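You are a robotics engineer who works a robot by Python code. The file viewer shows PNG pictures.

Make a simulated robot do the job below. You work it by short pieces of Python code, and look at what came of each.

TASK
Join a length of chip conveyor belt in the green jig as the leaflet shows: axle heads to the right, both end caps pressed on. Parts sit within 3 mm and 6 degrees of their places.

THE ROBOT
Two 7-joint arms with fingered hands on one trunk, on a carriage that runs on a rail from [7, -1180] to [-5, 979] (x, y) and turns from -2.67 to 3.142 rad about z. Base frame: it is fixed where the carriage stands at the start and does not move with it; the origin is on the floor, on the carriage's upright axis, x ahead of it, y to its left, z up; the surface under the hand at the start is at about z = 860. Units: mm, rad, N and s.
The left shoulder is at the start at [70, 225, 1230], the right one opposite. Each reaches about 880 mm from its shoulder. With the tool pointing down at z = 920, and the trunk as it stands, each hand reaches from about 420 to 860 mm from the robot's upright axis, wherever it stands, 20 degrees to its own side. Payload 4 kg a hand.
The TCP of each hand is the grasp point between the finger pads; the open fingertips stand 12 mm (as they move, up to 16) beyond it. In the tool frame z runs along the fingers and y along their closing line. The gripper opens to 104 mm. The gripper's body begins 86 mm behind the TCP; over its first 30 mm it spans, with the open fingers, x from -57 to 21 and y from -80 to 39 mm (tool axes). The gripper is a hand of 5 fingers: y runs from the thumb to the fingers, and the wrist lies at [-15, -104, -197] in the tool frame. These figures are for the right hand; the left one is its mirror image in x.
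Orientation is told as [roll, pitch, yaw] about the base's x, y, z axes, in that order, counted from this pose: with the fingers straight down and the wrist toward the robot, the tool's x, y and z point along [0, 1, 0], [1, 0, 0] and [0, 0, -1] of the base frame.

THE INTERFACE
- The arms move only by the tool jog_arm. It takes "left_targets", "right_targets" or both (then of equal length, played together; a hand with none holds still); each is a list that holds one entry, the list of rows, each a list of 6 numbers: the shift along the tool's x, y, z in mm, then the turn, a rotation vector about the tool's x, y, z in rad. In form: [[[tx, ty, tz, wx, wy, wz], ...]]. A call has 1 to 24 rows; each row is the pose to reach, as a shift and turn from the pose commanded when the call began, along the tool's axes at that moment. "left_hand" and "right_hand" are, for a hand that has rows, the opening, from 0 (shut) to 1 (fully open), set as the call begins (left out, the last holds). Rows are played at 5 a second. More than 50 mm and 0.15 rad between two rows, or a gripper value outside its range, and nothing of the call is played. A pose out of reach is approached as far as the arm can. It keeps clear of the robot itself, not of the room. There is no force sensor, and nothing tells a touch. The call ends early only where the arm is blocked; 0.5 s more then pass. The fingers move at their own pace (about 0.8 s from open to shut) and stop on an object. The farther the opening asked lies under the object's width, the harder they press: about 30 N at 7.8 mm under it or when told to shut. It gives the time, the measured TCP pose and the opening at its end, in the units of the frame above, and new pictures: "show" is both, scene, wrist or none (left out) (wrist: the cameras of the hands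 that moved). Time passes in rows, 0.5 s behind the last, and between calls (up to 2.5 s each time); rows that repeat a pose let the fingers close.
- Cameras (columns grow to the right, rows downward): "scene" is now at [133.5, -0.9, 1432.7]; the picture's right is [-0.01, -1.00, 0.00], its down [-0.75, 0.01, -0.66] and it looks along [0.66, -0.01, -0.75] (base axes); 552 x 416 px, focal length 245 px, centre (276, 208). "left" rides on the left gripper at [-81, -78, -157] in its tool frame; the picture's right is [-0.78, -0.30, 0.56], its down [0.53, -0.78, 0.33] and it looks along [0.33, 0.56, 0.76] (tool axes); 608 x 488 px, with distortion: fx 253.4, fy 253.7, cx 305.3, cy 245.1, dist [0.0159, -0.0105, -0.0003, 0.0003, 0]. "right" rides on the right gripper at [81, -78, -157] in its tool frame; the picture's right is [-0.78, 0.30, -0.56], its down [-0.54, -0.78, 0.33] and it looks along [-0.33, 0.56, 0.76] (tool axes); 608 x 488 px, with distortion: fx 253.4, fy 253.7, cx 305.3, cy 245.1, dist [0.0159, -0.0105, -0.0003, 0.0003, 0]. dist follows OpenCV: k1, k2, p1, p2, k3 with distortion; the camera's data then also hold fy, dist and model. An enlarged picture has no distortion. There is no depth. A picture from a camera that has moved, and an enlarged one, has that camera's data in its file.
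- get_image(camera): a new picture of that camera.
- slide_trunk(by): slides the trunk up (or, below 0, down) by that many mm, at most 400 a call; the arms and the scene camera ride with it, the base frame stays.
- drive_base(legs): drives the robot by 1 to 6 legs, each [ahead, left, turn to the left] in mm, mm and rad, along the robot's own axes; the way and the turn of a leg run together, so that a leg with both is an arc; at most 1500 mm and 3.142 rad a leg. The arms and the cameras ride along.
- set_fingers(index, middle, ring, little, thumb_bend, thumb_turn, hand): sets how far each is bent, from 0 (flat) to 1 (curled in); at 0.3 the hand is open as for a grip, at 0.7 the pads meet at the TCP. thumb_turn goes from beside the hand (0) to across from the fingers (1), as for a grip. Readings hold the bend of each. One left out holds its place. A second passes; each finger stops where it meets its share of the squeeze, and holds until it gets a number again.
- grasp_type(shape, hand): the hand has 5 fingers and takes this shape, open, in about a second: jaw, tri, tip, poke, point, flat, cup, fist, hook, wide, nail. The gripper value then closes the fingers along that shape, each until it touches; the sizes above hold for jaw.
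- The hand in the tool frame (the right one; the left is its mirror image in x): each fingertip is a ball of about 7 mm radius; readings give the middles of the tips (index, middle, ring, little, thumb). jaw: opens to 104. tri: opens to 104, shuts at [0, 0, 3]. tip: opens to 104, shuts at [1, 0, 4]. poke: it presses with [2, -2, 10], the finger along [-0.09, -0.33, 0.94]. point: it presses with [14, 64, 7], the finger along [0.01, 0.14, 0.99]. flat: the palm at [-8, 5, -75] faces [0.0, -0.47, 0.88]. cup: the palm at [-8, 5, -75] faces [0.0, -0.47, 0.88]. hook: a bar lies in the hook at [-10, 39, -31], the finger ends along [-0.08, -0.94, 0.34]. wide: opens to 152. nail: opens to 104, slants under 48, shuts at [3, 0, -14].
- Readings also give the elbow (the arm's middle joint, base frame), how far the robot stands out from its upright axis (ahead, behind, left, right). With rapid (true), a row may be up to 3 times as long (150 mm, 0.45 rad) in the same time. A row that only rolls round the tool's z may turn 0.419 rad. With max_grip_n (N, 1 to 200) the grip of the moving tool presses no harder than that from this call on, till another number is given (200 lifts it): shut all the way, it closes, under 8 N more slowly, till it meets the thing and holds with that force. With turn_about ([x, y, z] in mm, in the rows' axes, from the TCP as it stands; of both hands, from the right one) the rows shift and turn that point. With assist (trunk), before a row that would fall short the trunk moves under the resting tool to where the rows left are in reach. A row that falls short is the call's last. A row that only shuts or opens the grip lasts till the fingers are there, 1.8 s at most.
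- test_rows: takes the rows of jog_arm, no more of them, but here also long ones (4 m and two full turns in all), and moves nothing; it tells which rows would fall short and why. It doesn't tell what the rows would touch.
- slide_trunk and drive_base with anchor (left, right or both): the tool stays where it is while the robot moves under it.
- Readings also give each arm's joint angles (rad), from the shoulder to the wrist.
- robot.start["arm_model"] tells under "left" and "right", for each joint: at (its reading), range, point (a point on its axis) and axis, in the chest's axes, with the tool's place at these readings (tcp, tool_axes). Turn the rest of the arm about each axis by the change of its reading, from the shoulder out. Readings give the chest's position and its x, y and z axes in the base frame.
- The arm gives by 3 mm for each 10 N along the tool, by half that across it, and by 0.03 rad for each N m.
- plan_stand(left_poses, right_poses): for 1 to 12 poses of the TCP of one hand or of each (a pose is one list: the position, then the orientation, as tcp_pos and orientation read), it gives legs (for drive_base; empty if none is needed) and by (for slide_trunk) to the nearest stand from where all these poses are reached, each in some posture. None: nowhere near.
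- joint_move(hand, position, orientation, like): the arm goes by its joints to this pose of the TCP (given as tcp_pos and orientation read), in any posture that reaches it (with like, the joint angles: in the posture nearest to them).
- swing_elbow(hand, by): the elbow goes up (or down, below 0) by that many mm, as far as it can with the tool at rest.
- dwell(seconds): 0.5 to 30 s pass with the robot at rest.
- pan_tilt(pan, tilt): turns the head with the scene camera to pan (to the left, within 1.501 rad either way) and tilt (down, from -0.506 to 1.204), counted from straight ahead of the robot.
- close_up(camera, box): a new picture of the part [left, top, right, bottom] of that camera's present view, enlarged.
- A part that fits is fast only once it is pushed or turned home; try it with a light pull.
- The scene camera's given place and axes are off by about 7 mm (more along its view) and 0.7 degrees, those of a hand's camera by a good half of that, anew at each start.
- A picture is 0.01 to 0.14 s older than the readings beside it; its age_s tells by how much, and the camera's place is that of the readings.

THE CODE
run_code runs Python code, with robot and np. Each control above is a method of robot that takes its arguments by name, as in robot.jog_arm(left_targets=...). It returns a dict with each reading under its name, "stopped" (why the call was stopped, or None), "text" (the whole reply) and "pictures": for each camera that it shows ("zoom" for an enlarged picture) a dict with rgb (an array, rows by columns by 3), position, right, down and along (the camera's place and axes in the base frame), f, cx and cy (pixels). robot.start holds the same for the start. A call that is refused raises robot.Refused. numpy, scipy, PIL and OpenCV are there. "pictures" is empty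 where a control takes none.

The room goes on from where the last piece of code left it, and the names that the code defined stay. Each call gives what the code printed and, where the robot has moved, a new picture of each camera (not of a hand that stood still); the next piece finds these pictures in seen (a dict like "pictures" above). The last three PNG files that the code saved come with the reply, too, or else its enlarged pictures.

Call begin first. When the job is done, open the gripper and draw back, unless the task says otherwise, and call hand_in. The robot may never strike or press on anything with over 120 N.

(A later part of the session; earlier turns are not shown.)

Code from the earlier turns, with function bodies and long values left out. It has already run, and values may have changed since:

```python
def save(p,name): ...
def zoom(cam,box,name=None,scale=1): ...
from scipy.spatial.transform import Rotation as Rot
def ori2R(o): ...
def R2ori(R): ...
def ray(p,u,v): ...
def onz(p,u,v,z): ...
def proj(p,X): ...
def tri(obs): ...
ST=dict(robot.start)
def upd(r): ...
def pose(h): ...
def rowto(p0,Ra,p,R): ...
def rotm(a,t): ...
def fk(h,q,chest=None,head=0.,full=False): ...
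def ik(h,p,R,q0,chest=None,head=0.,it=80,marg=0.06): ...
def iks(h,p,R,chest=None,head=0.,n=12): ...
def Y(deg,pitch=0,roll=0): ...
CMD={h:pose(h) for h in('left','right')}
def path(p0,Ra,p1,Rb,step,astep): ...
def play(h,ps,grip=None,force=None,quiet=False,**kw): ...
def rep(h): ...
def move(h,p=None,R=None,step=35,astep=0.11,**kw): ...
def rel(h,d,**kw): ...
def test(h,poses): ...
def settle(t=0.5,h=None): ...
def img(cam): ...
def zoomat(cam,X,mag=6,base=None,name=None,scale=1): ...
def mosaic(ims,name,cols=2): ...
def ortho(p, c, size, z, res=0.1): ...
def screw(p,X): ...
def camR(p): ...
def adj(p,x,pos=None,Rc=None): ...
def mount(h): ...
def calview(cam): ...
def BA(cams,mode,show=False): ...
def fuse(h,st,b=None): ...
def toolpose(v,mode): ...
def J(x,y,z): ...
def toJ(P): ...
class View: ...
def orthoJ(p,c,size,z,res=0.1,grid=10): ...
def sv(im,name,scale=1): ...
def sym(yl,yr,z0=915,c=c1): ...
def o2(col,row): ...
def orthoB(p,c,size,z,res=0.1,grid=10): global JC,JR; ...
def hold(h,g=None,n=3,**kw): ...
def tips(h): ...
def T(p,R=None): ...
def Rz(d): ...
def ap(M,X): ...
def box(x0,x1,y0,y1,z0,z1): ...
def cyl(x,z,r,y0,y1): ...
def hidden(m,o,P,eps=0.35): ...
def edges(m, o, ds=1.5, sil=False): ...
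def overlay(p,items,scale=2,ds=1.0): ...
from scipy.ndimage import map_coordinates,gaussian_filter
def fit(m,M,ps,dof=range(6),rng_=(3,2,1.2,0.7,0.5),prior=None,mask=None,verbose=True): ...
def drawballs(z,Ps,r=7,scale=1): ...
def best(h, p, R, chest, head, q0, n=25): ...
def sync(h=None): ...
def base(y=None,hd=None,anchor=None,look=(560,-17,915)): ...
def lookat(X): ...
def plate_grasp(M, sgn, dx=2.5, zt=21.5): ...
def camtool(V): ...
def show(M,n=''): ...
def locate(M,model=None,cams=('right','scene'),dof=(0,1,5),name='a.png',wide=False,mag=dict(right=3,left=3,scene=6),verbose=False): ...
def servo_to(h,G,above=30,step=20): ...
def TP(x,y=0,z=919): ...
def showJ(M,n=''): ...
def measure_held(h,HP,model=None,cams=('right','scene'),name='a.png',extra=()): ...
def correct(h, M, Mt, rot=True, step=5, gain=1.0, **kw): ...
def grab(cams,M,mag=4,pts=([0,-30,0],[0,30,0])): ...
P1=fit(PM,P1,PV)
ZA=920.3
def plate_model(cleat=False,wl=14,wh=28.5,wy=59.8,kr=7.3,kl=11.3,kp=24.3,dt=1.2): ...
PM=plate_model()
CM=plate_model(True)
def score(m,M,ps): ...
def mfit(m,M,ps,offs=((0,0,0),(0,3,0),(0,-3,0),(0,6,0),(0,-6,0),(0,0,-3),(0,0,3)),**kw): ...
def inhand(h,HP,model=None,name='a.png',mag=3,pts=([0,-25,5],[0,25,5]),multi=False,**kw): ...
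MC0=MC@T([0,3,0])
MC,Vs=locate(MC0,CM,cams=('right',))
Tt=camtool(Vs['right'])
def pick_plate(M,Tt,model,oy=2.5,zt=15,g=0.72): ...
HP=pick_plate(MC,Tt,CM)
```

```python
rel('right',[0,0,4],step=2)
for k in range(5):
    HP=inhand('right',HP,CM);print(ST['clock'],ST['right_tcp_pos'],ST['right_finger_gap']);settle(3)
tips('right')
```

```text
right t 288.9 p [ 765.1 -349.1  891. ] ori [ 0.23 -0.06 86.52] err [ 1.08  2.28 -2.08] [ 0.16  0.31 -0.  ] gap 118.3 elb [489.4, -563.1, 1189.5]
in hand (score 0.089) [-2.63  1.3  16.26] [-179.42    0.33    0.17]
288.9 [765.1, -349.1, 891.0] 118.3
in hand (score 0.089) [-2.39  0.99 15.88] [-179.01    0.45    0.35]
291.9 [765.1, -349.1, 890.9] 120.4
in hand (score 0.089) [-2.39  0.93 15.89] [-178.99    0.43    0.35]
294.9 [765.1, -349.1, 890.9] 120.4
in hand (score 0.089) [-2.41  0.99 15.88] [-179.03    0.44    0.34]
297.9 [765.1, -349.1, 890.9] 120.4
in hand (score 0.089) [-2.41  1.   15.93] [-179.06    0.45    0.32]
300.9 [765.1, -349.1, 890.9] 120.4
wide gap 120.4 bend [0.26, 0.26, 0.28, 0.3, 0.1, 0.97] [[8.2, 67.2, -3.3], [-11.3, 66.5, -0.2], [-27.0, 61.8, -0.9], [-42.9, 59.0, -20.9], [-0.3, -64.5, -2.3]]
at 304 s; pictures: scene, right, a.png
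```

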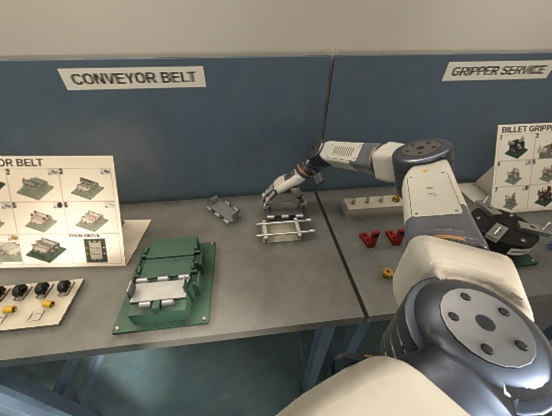

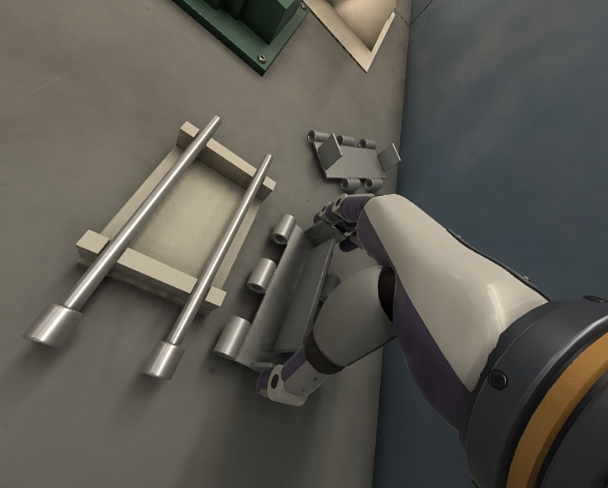

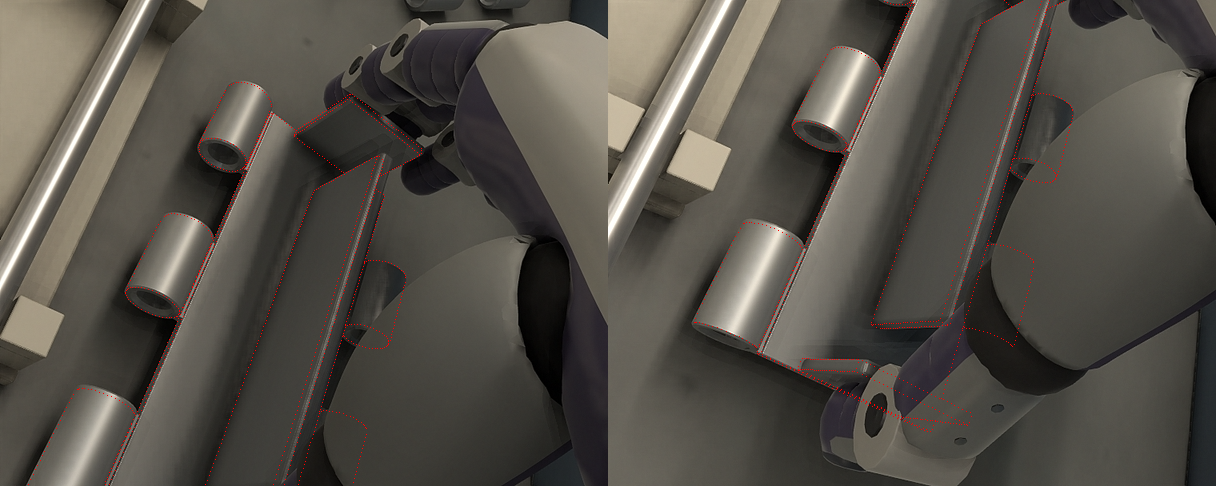

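```python
rel('right',[0,0,55],step=10,quiet=True)
move('right',[560,-290,945],Y(50),step=20,astep=0.07,quiet=True)
move('right',[540,-260,910],Y(10),step=15,astep=0.07,quiet=True)
HP=inhand('right',HP,CM)
base(40,-5,anchor='right',look=(520,-60,915));rep('right')
HP=inhand('right',HP,CM);print(ST['right_joint angles'])
```

```text
in hand (score 0.082) [-4.87  3.4  20.64] [179.84   0.24  -0.42]
base None [-2.3, 38.9, -0.074] []
right t 327.1 p [ 540.9 -258.4  908.5] ori [0.11 0.11 9.97] err [-0.09  0.48  0.07] [ 0.01  0.01 -0.09] gap 117.7 elb [205.6, -490.1, 1202.4]
in hand (score 0.077) [-5.42  4.65 23.75] [178.53   0.52  -1.03]
[1.587, 1.072, -1.906, 1.911, 0.962, -0.777, 0.878]
at 327 s; pictures: scene, right, left, a.png
```

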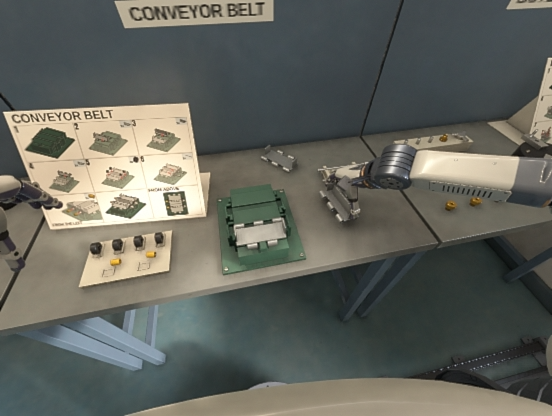

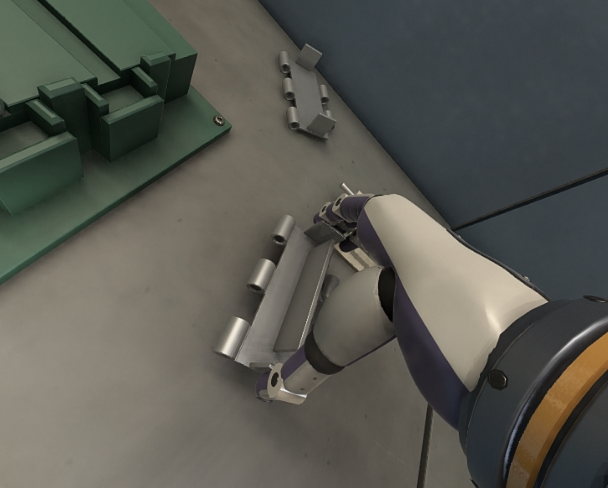

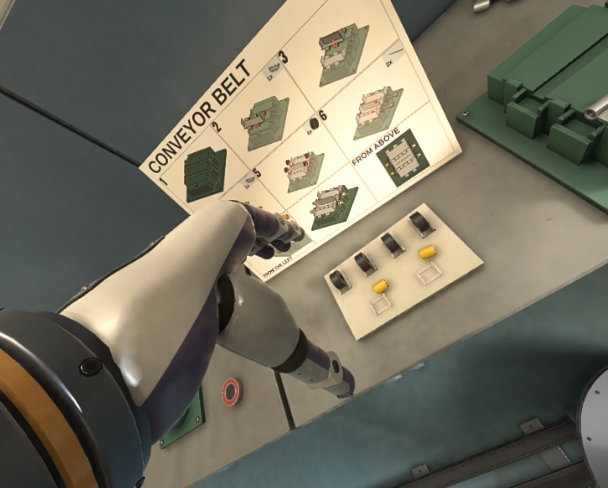

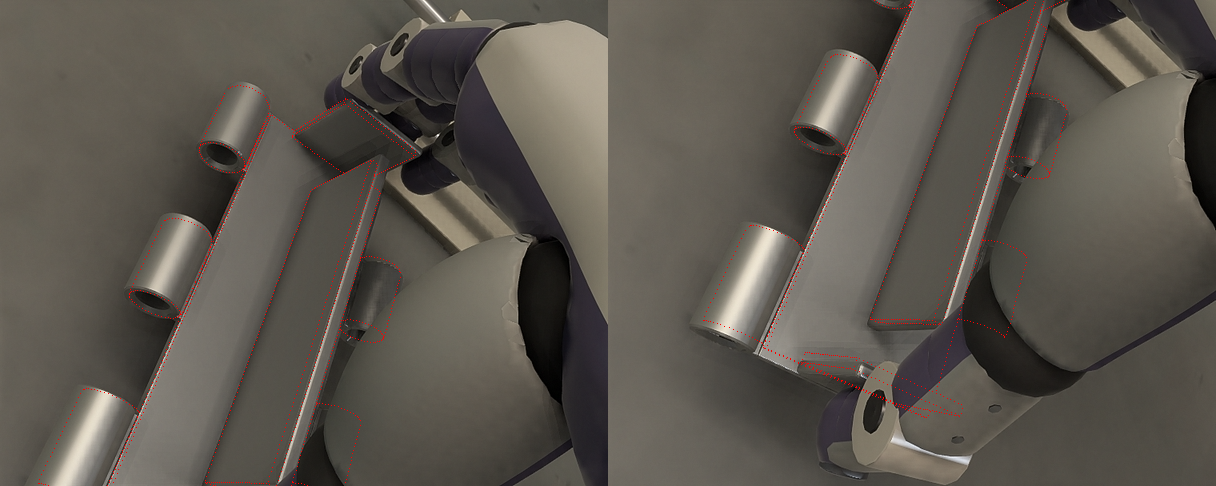

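```python
HP0=T([-2.4,1.0,16.2],Rot.from_euler('xyz',[-179.1,0.45,0.3],degrees=True).as_matrix())
M,HP,Vs=measure_held('right',HP0,CM);show(HP);tips('right')
```

```text
right no screws
scene screws [0, 1, 2, 3] corr [0.   0.87 0.15 1.4  0.24 0.1 ] res [-0.04 -0.06 -0.04  0.03  0.07 -0.09  0.    0.12]
 in jig [  12.66 -244.25  891.14] [ 1.19 -1.15 99.1 ]
 [-2.44  1.05 17.28] [-178.91    1.05    0.51]
wide gap 117.7 bend [0.26, 0.26, 0.28, 0.3, 0.14, 0.97] [[5.6, 67.5, -2.4], [-11.8, 65.7, 0.9], [-27.0, 61.8, -0.9], [-42.9, 59.0, -20.9], [0.0, -64.7, -1.5]]
at 327 s; pictures: a.png
```

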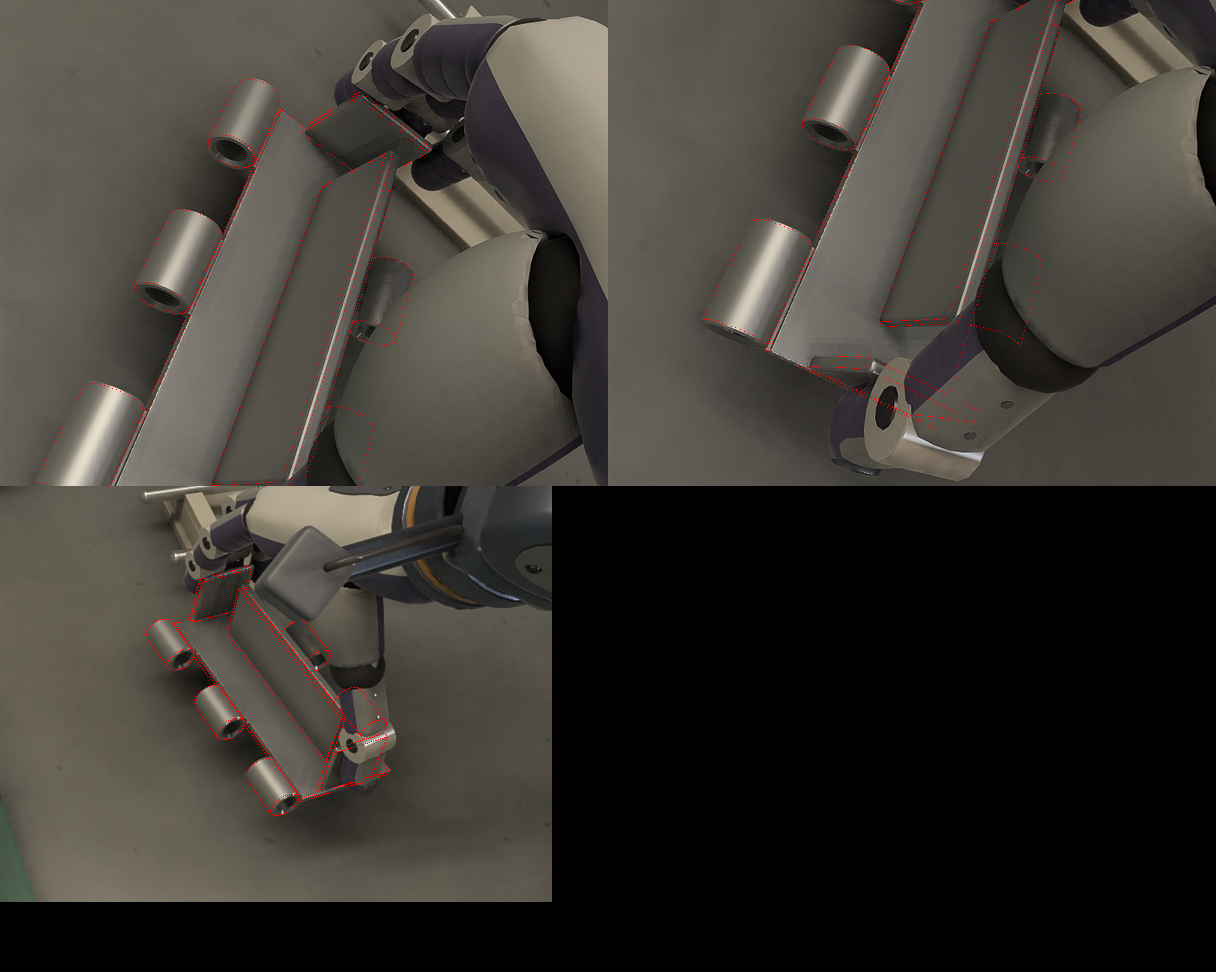

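```python
move('right',[530,-240,915],Y(-45),step=15,astep=0.07,quiet=True)
base(230,-10,anchor='right',look=(520,-30,915));rep('right')
move('right',[530,-230,985],Y(-70),step=15,astep=0.07,quiet=True)
Gp=TP(0,0,ZA+48)@np.linalg.inv(HP)
move('right',Gp[:3,3],Gp[:3,:3],step=20,astep=0.07,quiet=True)
rel('right',[0,0,-22],step=8);settle()
M,HP,Vs=measure_held('right',HP,CM,extra=[(PM,P1)]);show(HP)
```

```text
base None [2.5, 233.5, -0.183] []
right t 337.6 p [ 529.9 -240.7  915.1] ori [ -0.06   0.06 -44.86] err [ 0.3   0.91 -0.4 ] [-0.06 -0.    0.09] gap 116.3 elb [164.8, -310.8, 1196.1]
right t 343.0 p [530.4 -13.7 963. ] ori [ -1.26  -1.03 -89.09] err [-0.21  1.8  -0.5 ] [ 0.05  0.2  -0.05] gap 117.3 elb [331.6, -145.6, 1262.7]
right screws [1, 2] corr [-0.42  1.02 -0.54 -1.36 -1.95 -2.19] res [-0.04 -0.01  0.02  0.07]
scene screws [0, 2, 3] corr [ 0.81  0.49  0.5   0.99 -0.26  0.61] res [-0.04  0.01 -0.   -0.03  0.05  0.03]
 in jig [  0.2    3.05 945.59] [ 0.59 -2.49  0.44]
 [-1.87  0.57 17.51] [-178.56    3.7     0.13]
at 344 s; pictures: scene, right, left, a.png
```

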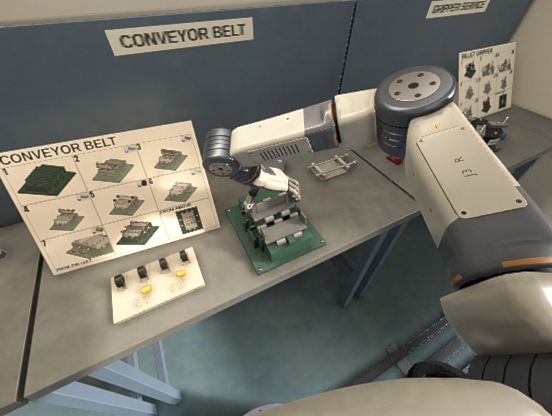

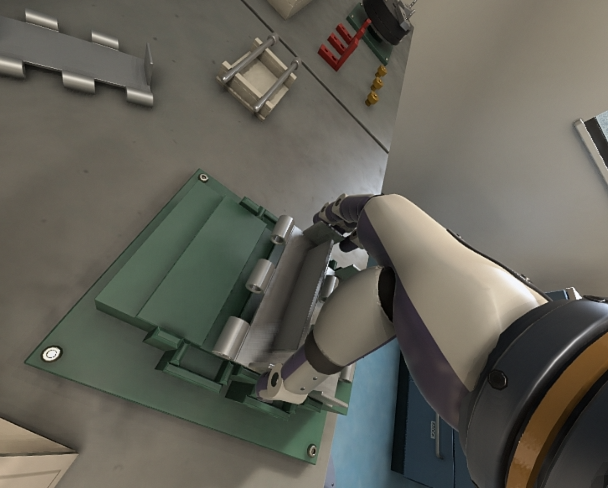

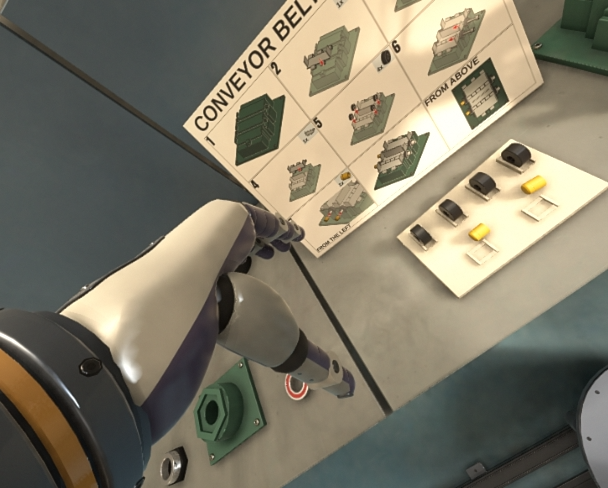

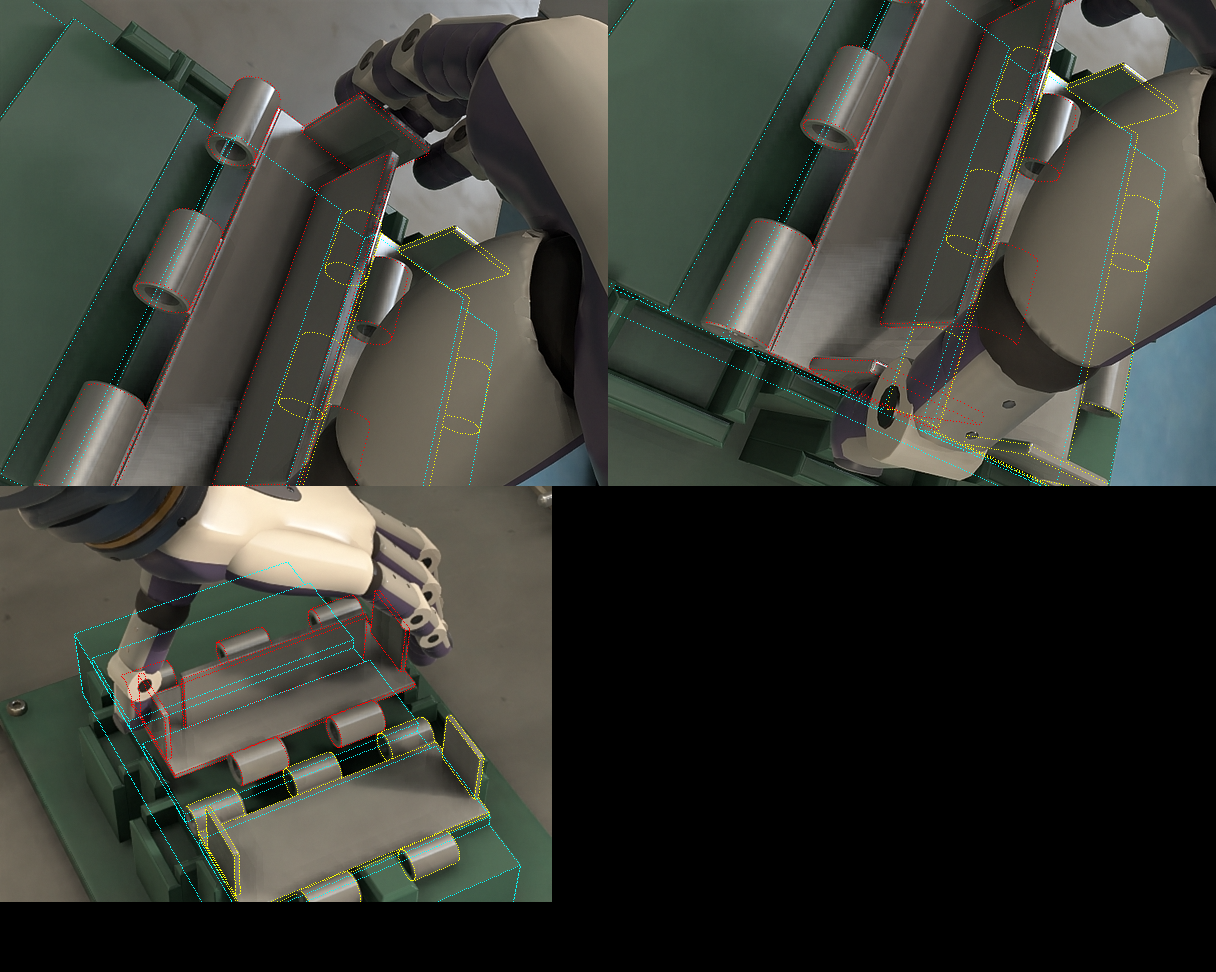

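```python
correct('right',M,TP(0,0.1,ZA+18),quiet=True,step=3);settle()
M,HP,Vs=measure_held('right',HP,CM,extra=[(PM,P1)],name=None)
correct('right',M,TP(0,0.1,ZA+14.5),quiet=True,step=2,rot=False);settle()
M,HP,Vs=measure_held('right',HP,CM,extra=[(PM,P1)])
sv(Vs['scene'].zoom(J(-31,0,925),9),'b.png',2)
```

```text
right screws [1, 2] corr [ 0.19  1.26 -0.18 -1.08 -0.46 -2.97] res [-0.04 -0.02  0.05  0.1 ]
scene screws [0, 2, 3] corr [0.52 0.49 0.4  1.05 0.23 0.57] res [-0.04 -0.01  0.01 -0.03  0.03  0.04]
 in jig [ -0.44  -0.42 938.88] [ 0.28  0.   -0.  ]
right screws [1, 2] corr [-0.09  0.94 -0.8  -0.58 -1.48 -2.17] res [-0.02 -0.05  0.02  0.1 ]
scene screws [0, 2, 3] corr [0.56 0.25 0.4  0.67 0.12 0.32] res [-0.03  0.    0.   -0.02  0.02  0.02]
 in jig [  0.74   0.18 935.01] [0.33 0.09 0.06]
at 346 s; pictures: scene, right, a.png, b.png
```

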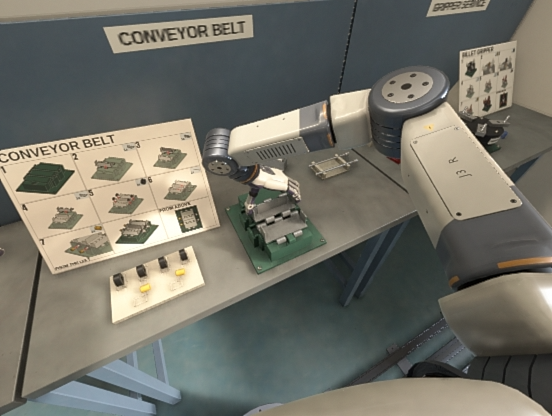

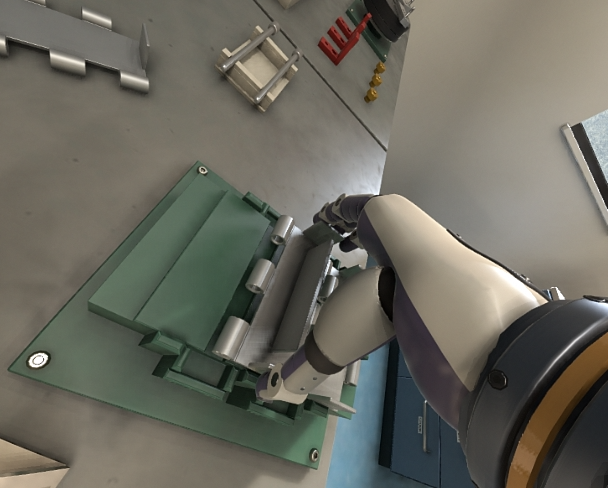

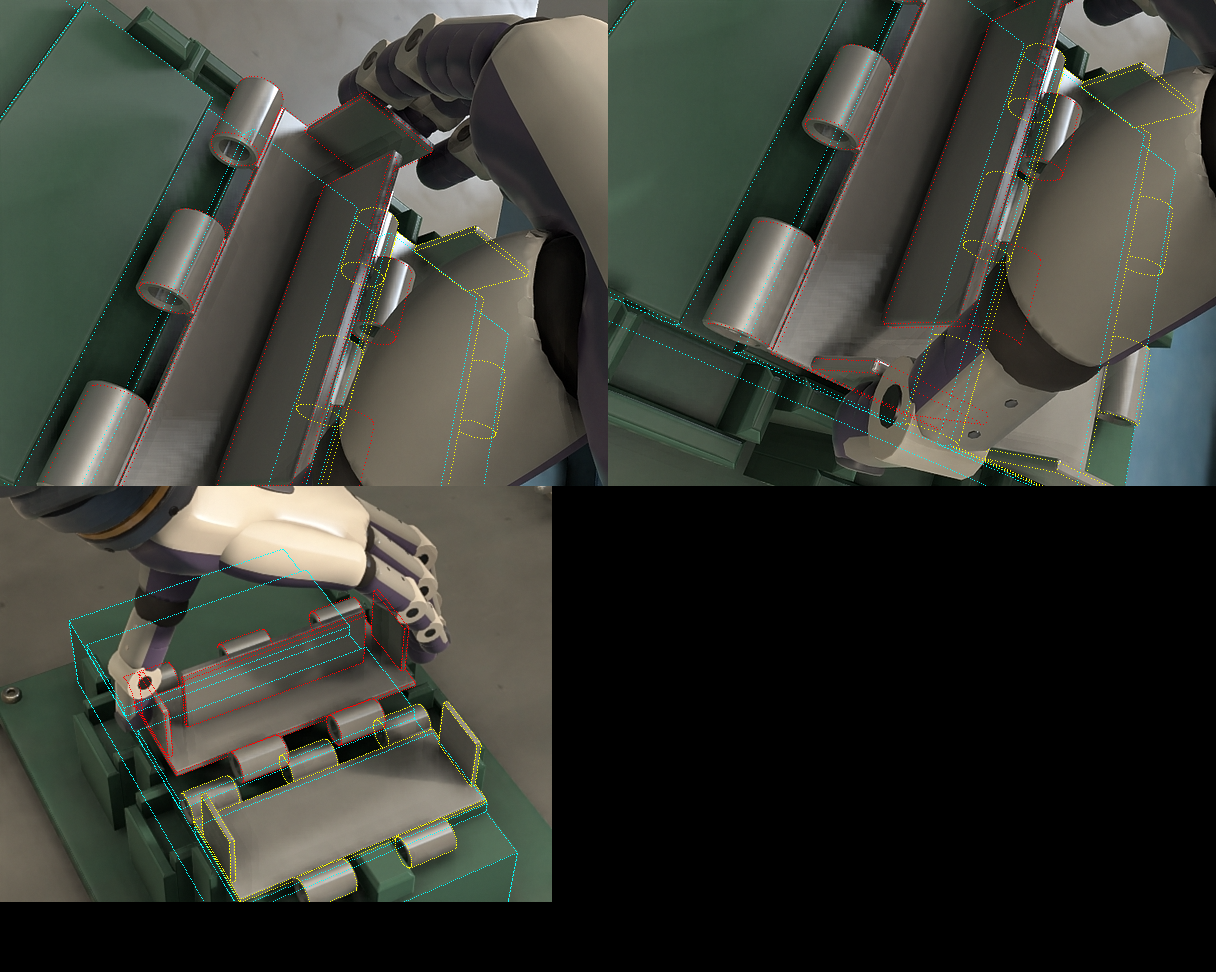

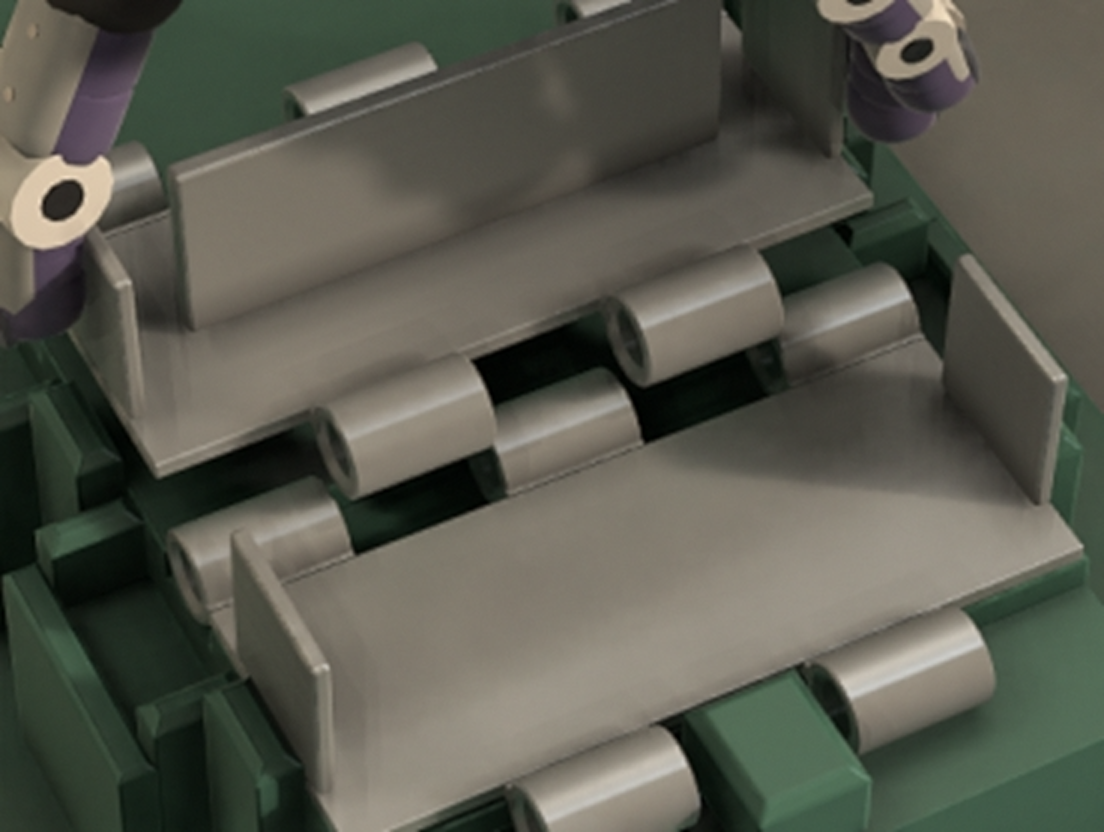

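```python
correct('right',M,TP(0.3,0.2,ZA+8.5),quiet=True,step=2,rot=False);settle()
M,HP,Vs=measure_held('right',HP,CM,extra=[(PM,P1)],name=None);show(HP)
if abs(M[2,3]-ZA-8.5)<1.5:
    correct('right',M,TP(0.1,0.1,ZA+3.5),quiet=True,step=2,rot=False);settle()
    M,HP,Vs=measure_held('right',HP,CM,extra=[(PM,P1)]);show(HP)
sv(Vs['scene'].zoom(J(-31,0,925),9),'b.png',2)
```

```text
right screws [1, 2] corr [ 0.14  1.19 -0.45 -0.6  -0.86 -2.94] res [-0.04 -0.04  0.05  0.11]
scene screws [0, 2, 3] corr [0.33 0.42 0.47 0.87 0.37 0.45] res [-0.03 -0.01  0.02 -0.03  0.02  0.04]
 in jig [  0.48   0.2  928.48] [ 0.18  0.01 -0.02]
 [-1.7   0.47 17.36] [-178.58    3.78    0.05]
right screws [1, 2] corr [ 0.08  0.98 -0.35 -0.23 -0.86 -2.65] res [-0.04 -0.04  0.05  0.1 ]
scene screws [0, 2, 3] corr [ 0.8   0.48  0.5   0.99 -0.26  0.61] res [-0.04  0.01 -0.   -0.03  0.04  0.03]
 in jig [ -0.51   0.17 924.19] [ 0.68  0.8  -0.23]
 [-1.64  0.59 17.04] [-178.08    2.99    0.2 ]
at 350 s; pictures: scene, right, a.png, b.png
```

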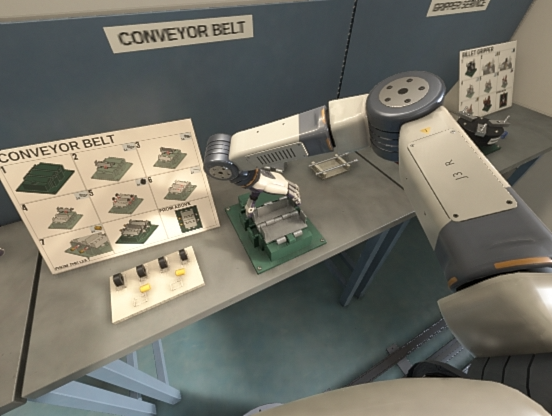

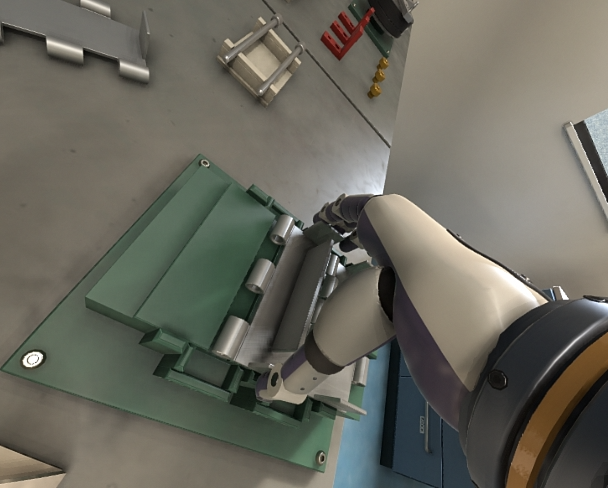

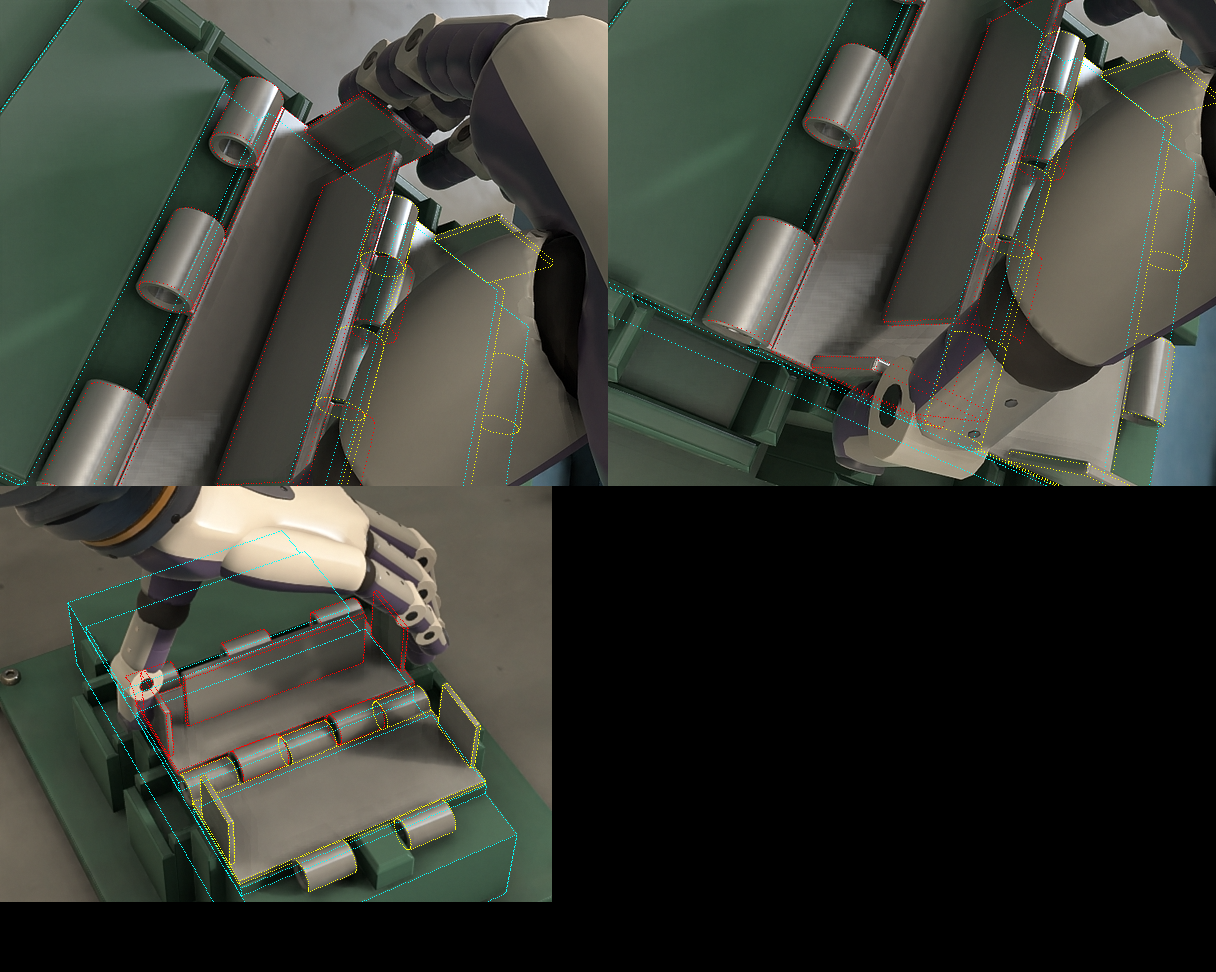

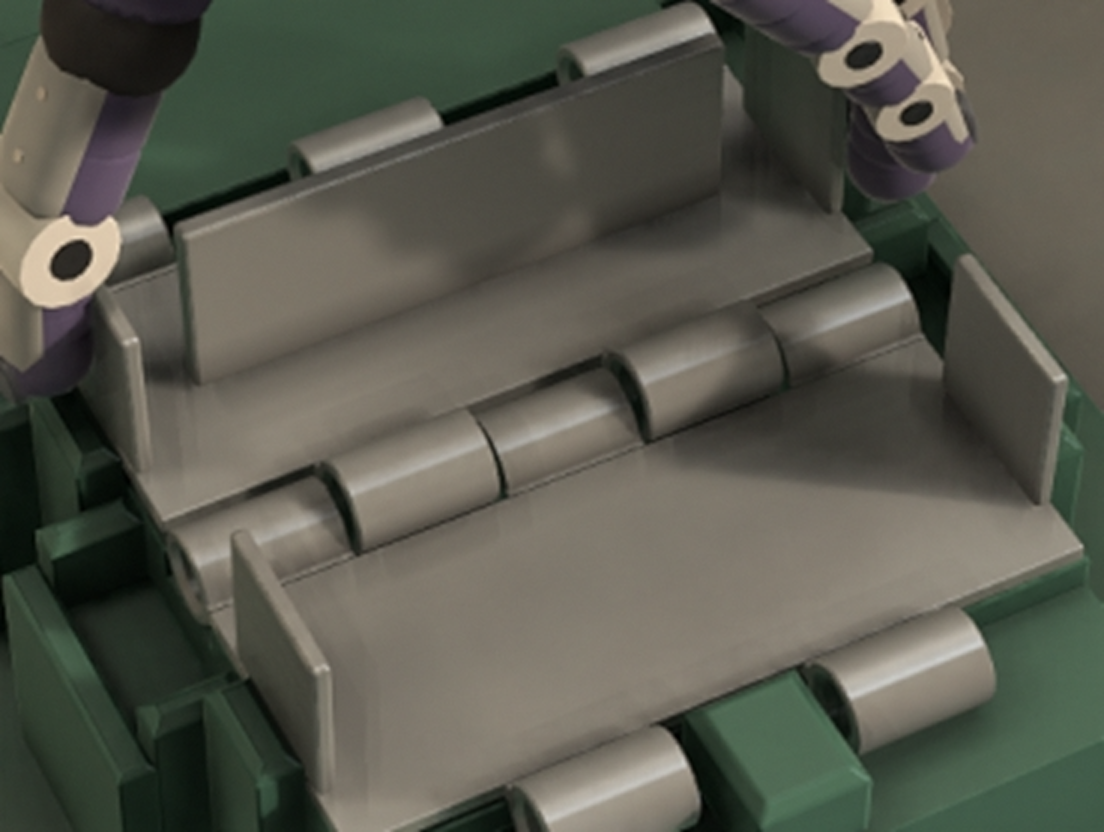

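```python
correct('right',M,TP(0.2,0.1,ZA-0.5),quiet=True,step=1.5,rot=False);settle()
M,HP,Vs=measure_held('right',HP,CM,extra=[(PM,P1)],name=None);show(HP)
if M[2,3]<ZA+1.2:
    hold('right',0.88,5);tips('right')
    rel('right',[0,0,50],step=8);settle()
    P2,Vs=locate(TP(0,0,ZA),CM,dof=range(6));showJ(P2)
sv(Vs['scene'].zoom(J(-31,0,925),9),'b.png',2)
```

```text
right screws [1, 2] corr [-0.1   1.68 -0.34 -2.34 -1.05 -2.85] res [-0.03  0.01  0.03  0.09]
scene screws [0, 2, 3] corr [ 0.8   0.48  0.5   0.99 -0.26  0.61] res [-0.04  0.01 -0.   -0.03  0.04  0.03]
 in jig [  0.11   0.1  921.25] [0.92 0.15 0.02]
 [-1.42  0.37 16.55] [-178.02    3.55    0.05]
wide gap 134.8 bend [0.21, 0.21, 0.2, 0.13, 0.0, 1.0] [[5.8, 74.4, -7.1], [-11.2, 74.8, -5.5], [-27.1, 75.3, -9.1], [-44.3, 68.7, -28.7], [-1.1, -76.0, -7.0]]
right t 354.4 p [530.5 -16.8 988. ] ori [ -3.67  -1.38 -89.61] err [-1.03  1.11  1.25] [ 0.29  0.11 -0.18] gap 134.8 elb [327.6, -141.1, 1278.6]
fit [528.58 -17.06 920.4 ] [ 0.55 -0.3  -0.01] med 0.08 n 1628
 in jig [  0.71  -0.15 920.4 ] [ 0.55 -0.3  -0.45]
at 355 s; pictures: scene, right, a.png, b.png
```

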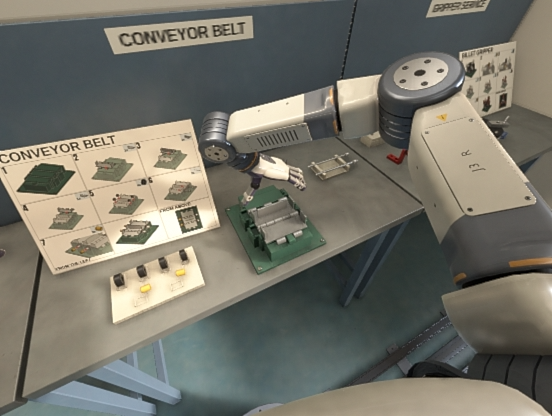

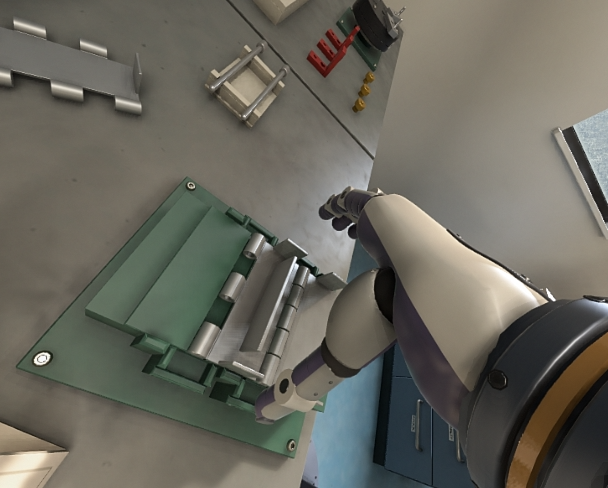

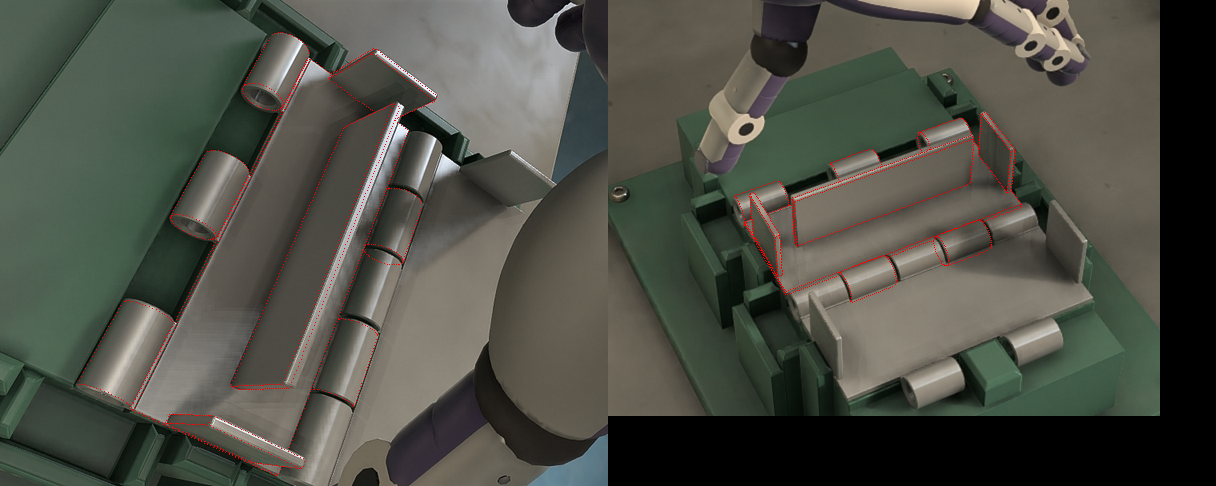

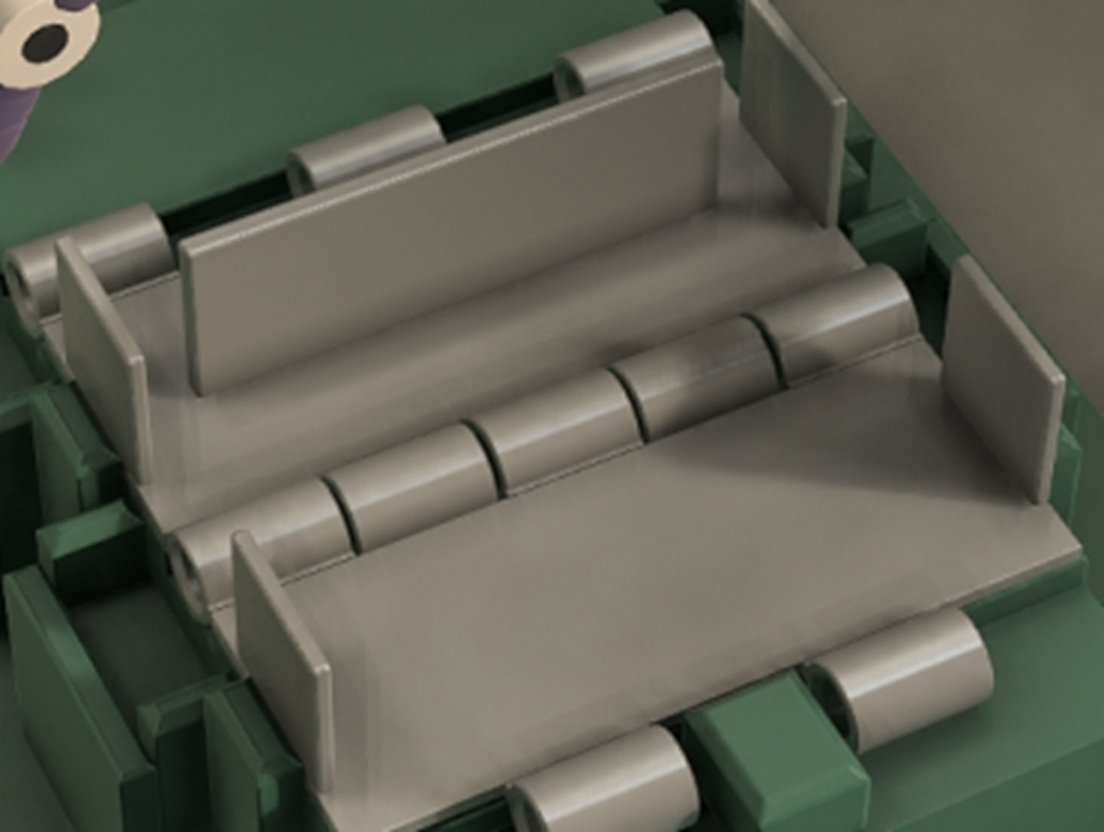

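```python
move('right',[560,-120,1020],Y(-30),quiet=True)
base(-60,30,anchor='right',look=(720,-140,880))
upd(robot.grasp_type(shape='tri',hand='right'))
MB=T([799,-143,867.4],Rz(130.5))
move('right',[700,-190,980],Y(40),grip=0.3,quiet=True);settle()
MB,Vs=locate(MB)
tips('right')
```

```text
base None [1.2, -58.8, 0.51] []
fit [ 799.41 -142.85  867.4 ] [  0.     0.   130.83] med 0.071 n 1404
tri gap 29.8 bend [0.58, 0.58, 0.95, 0.96, 0.59, 1.0] [[8.5, 21.8, 4.5], [-9.4, 23.2, 4.2], [-24.4, -7.3, -54.8], [-36.4, -7.3, -62.4], [0.6, -23.9, 2.9]]
at 376 s; pictures: scene, right, left, a.png
```

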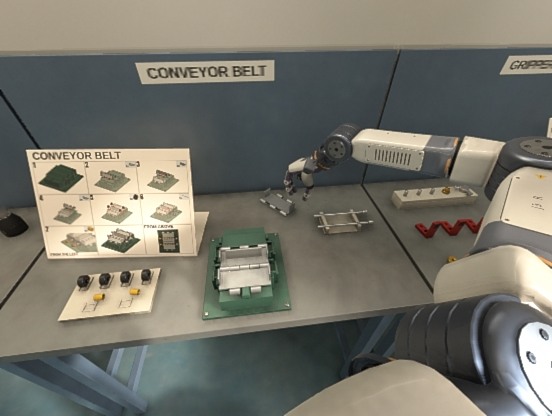

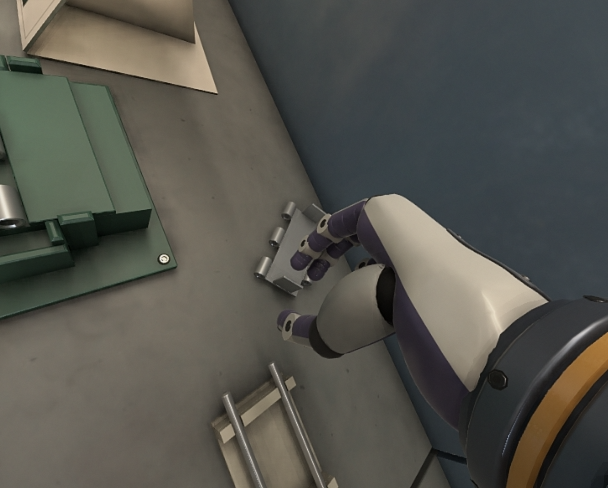

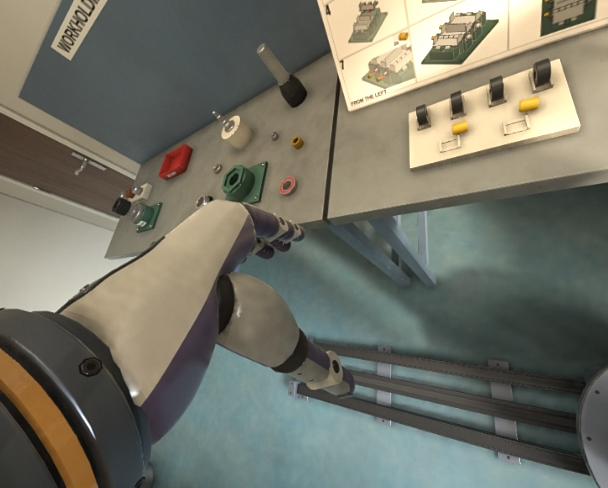

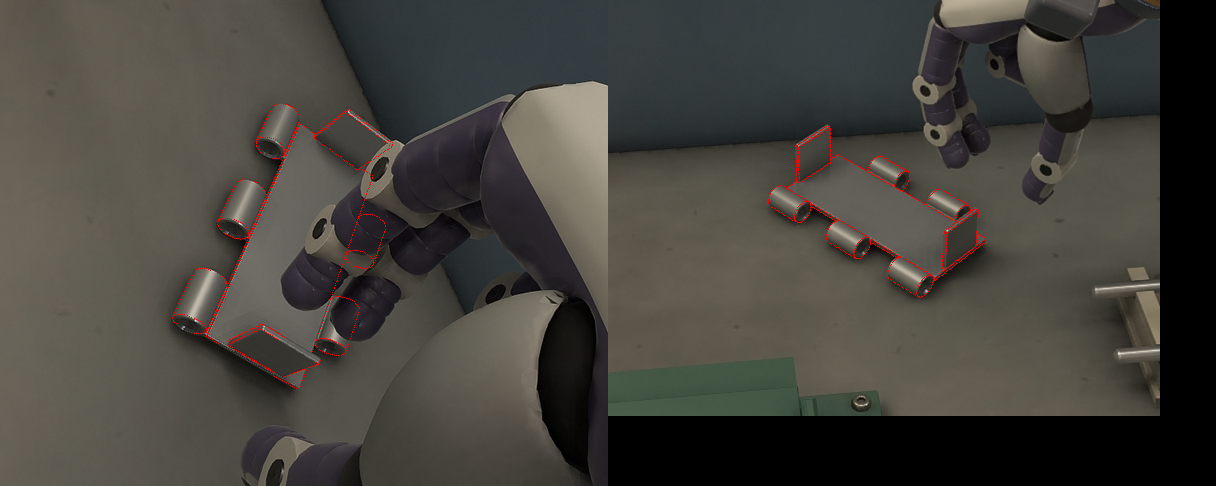

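```python
G=MB@T([0,58.7,21],np.diag([1.,-1,-1]));print(G[:3,3],np.degrees(R2ori(G[:3,:3])))
d=servo_to('right',G,35);print(d);rel('right',d,step=8)
hold('right',0.0,9,force=10);tips('right')
move('right',CMD['right'][0]+[-42,12,0.5],step=4)
hold('right',0.3,4);rel('right',[0,0,45],step=10);settle()
MB,Vs=locate(T(MB[:3,3]+[-42,12,0],MB[:3,:3]),wide=True)
```

```text
[ 754.99 -181.23  888.4 ] [ 0.    0.   40.83]
[ -0.62   0.77 -34.  ]
right t 378.9 p [ 754.2 -178.7  890.3] ori [ 0.06  0.11 41.08] err [-0.18  1.76  0.9 ] [-0.03  0.12  0.26] gap 29.8 elb [444.6, -428.2, 1214.4]
tri gap 0.0 bend [0.7, 0.71, 1.0, 1.0, 0.7, 1.0] [[9.2, 5.9, 4.2], [-8.0, 6.1, 2.4], [-25.2, -5.0, -63.9], [-37.1, -6.1, -71.0], [0.4, -7.9, 3.0]]
right t 384.1 p [ 713.2 -168.8  890.3] ori [ 0.    0.06 40.91] err [ 0.82 -0.34  0.4 ] [-0.04  0.04  0.08] gap 0.0 elb [427.9, -446.4, 1215.3]
right t 387.4 p [ 712.1 -168.4  934.3] ori [-0.17  0.   40.91] err [-0.28  0.06 -0.6 ] [-0.13 -0.11  0.08] gap 30.6 elb [419.7, -456.0, 1221.9]
fit [ 760.33 -134.11  867.4 ] [  0.     0.   127.23] med 0.069 n 1406
at 388 s; pictures: scene, right, a.png
```

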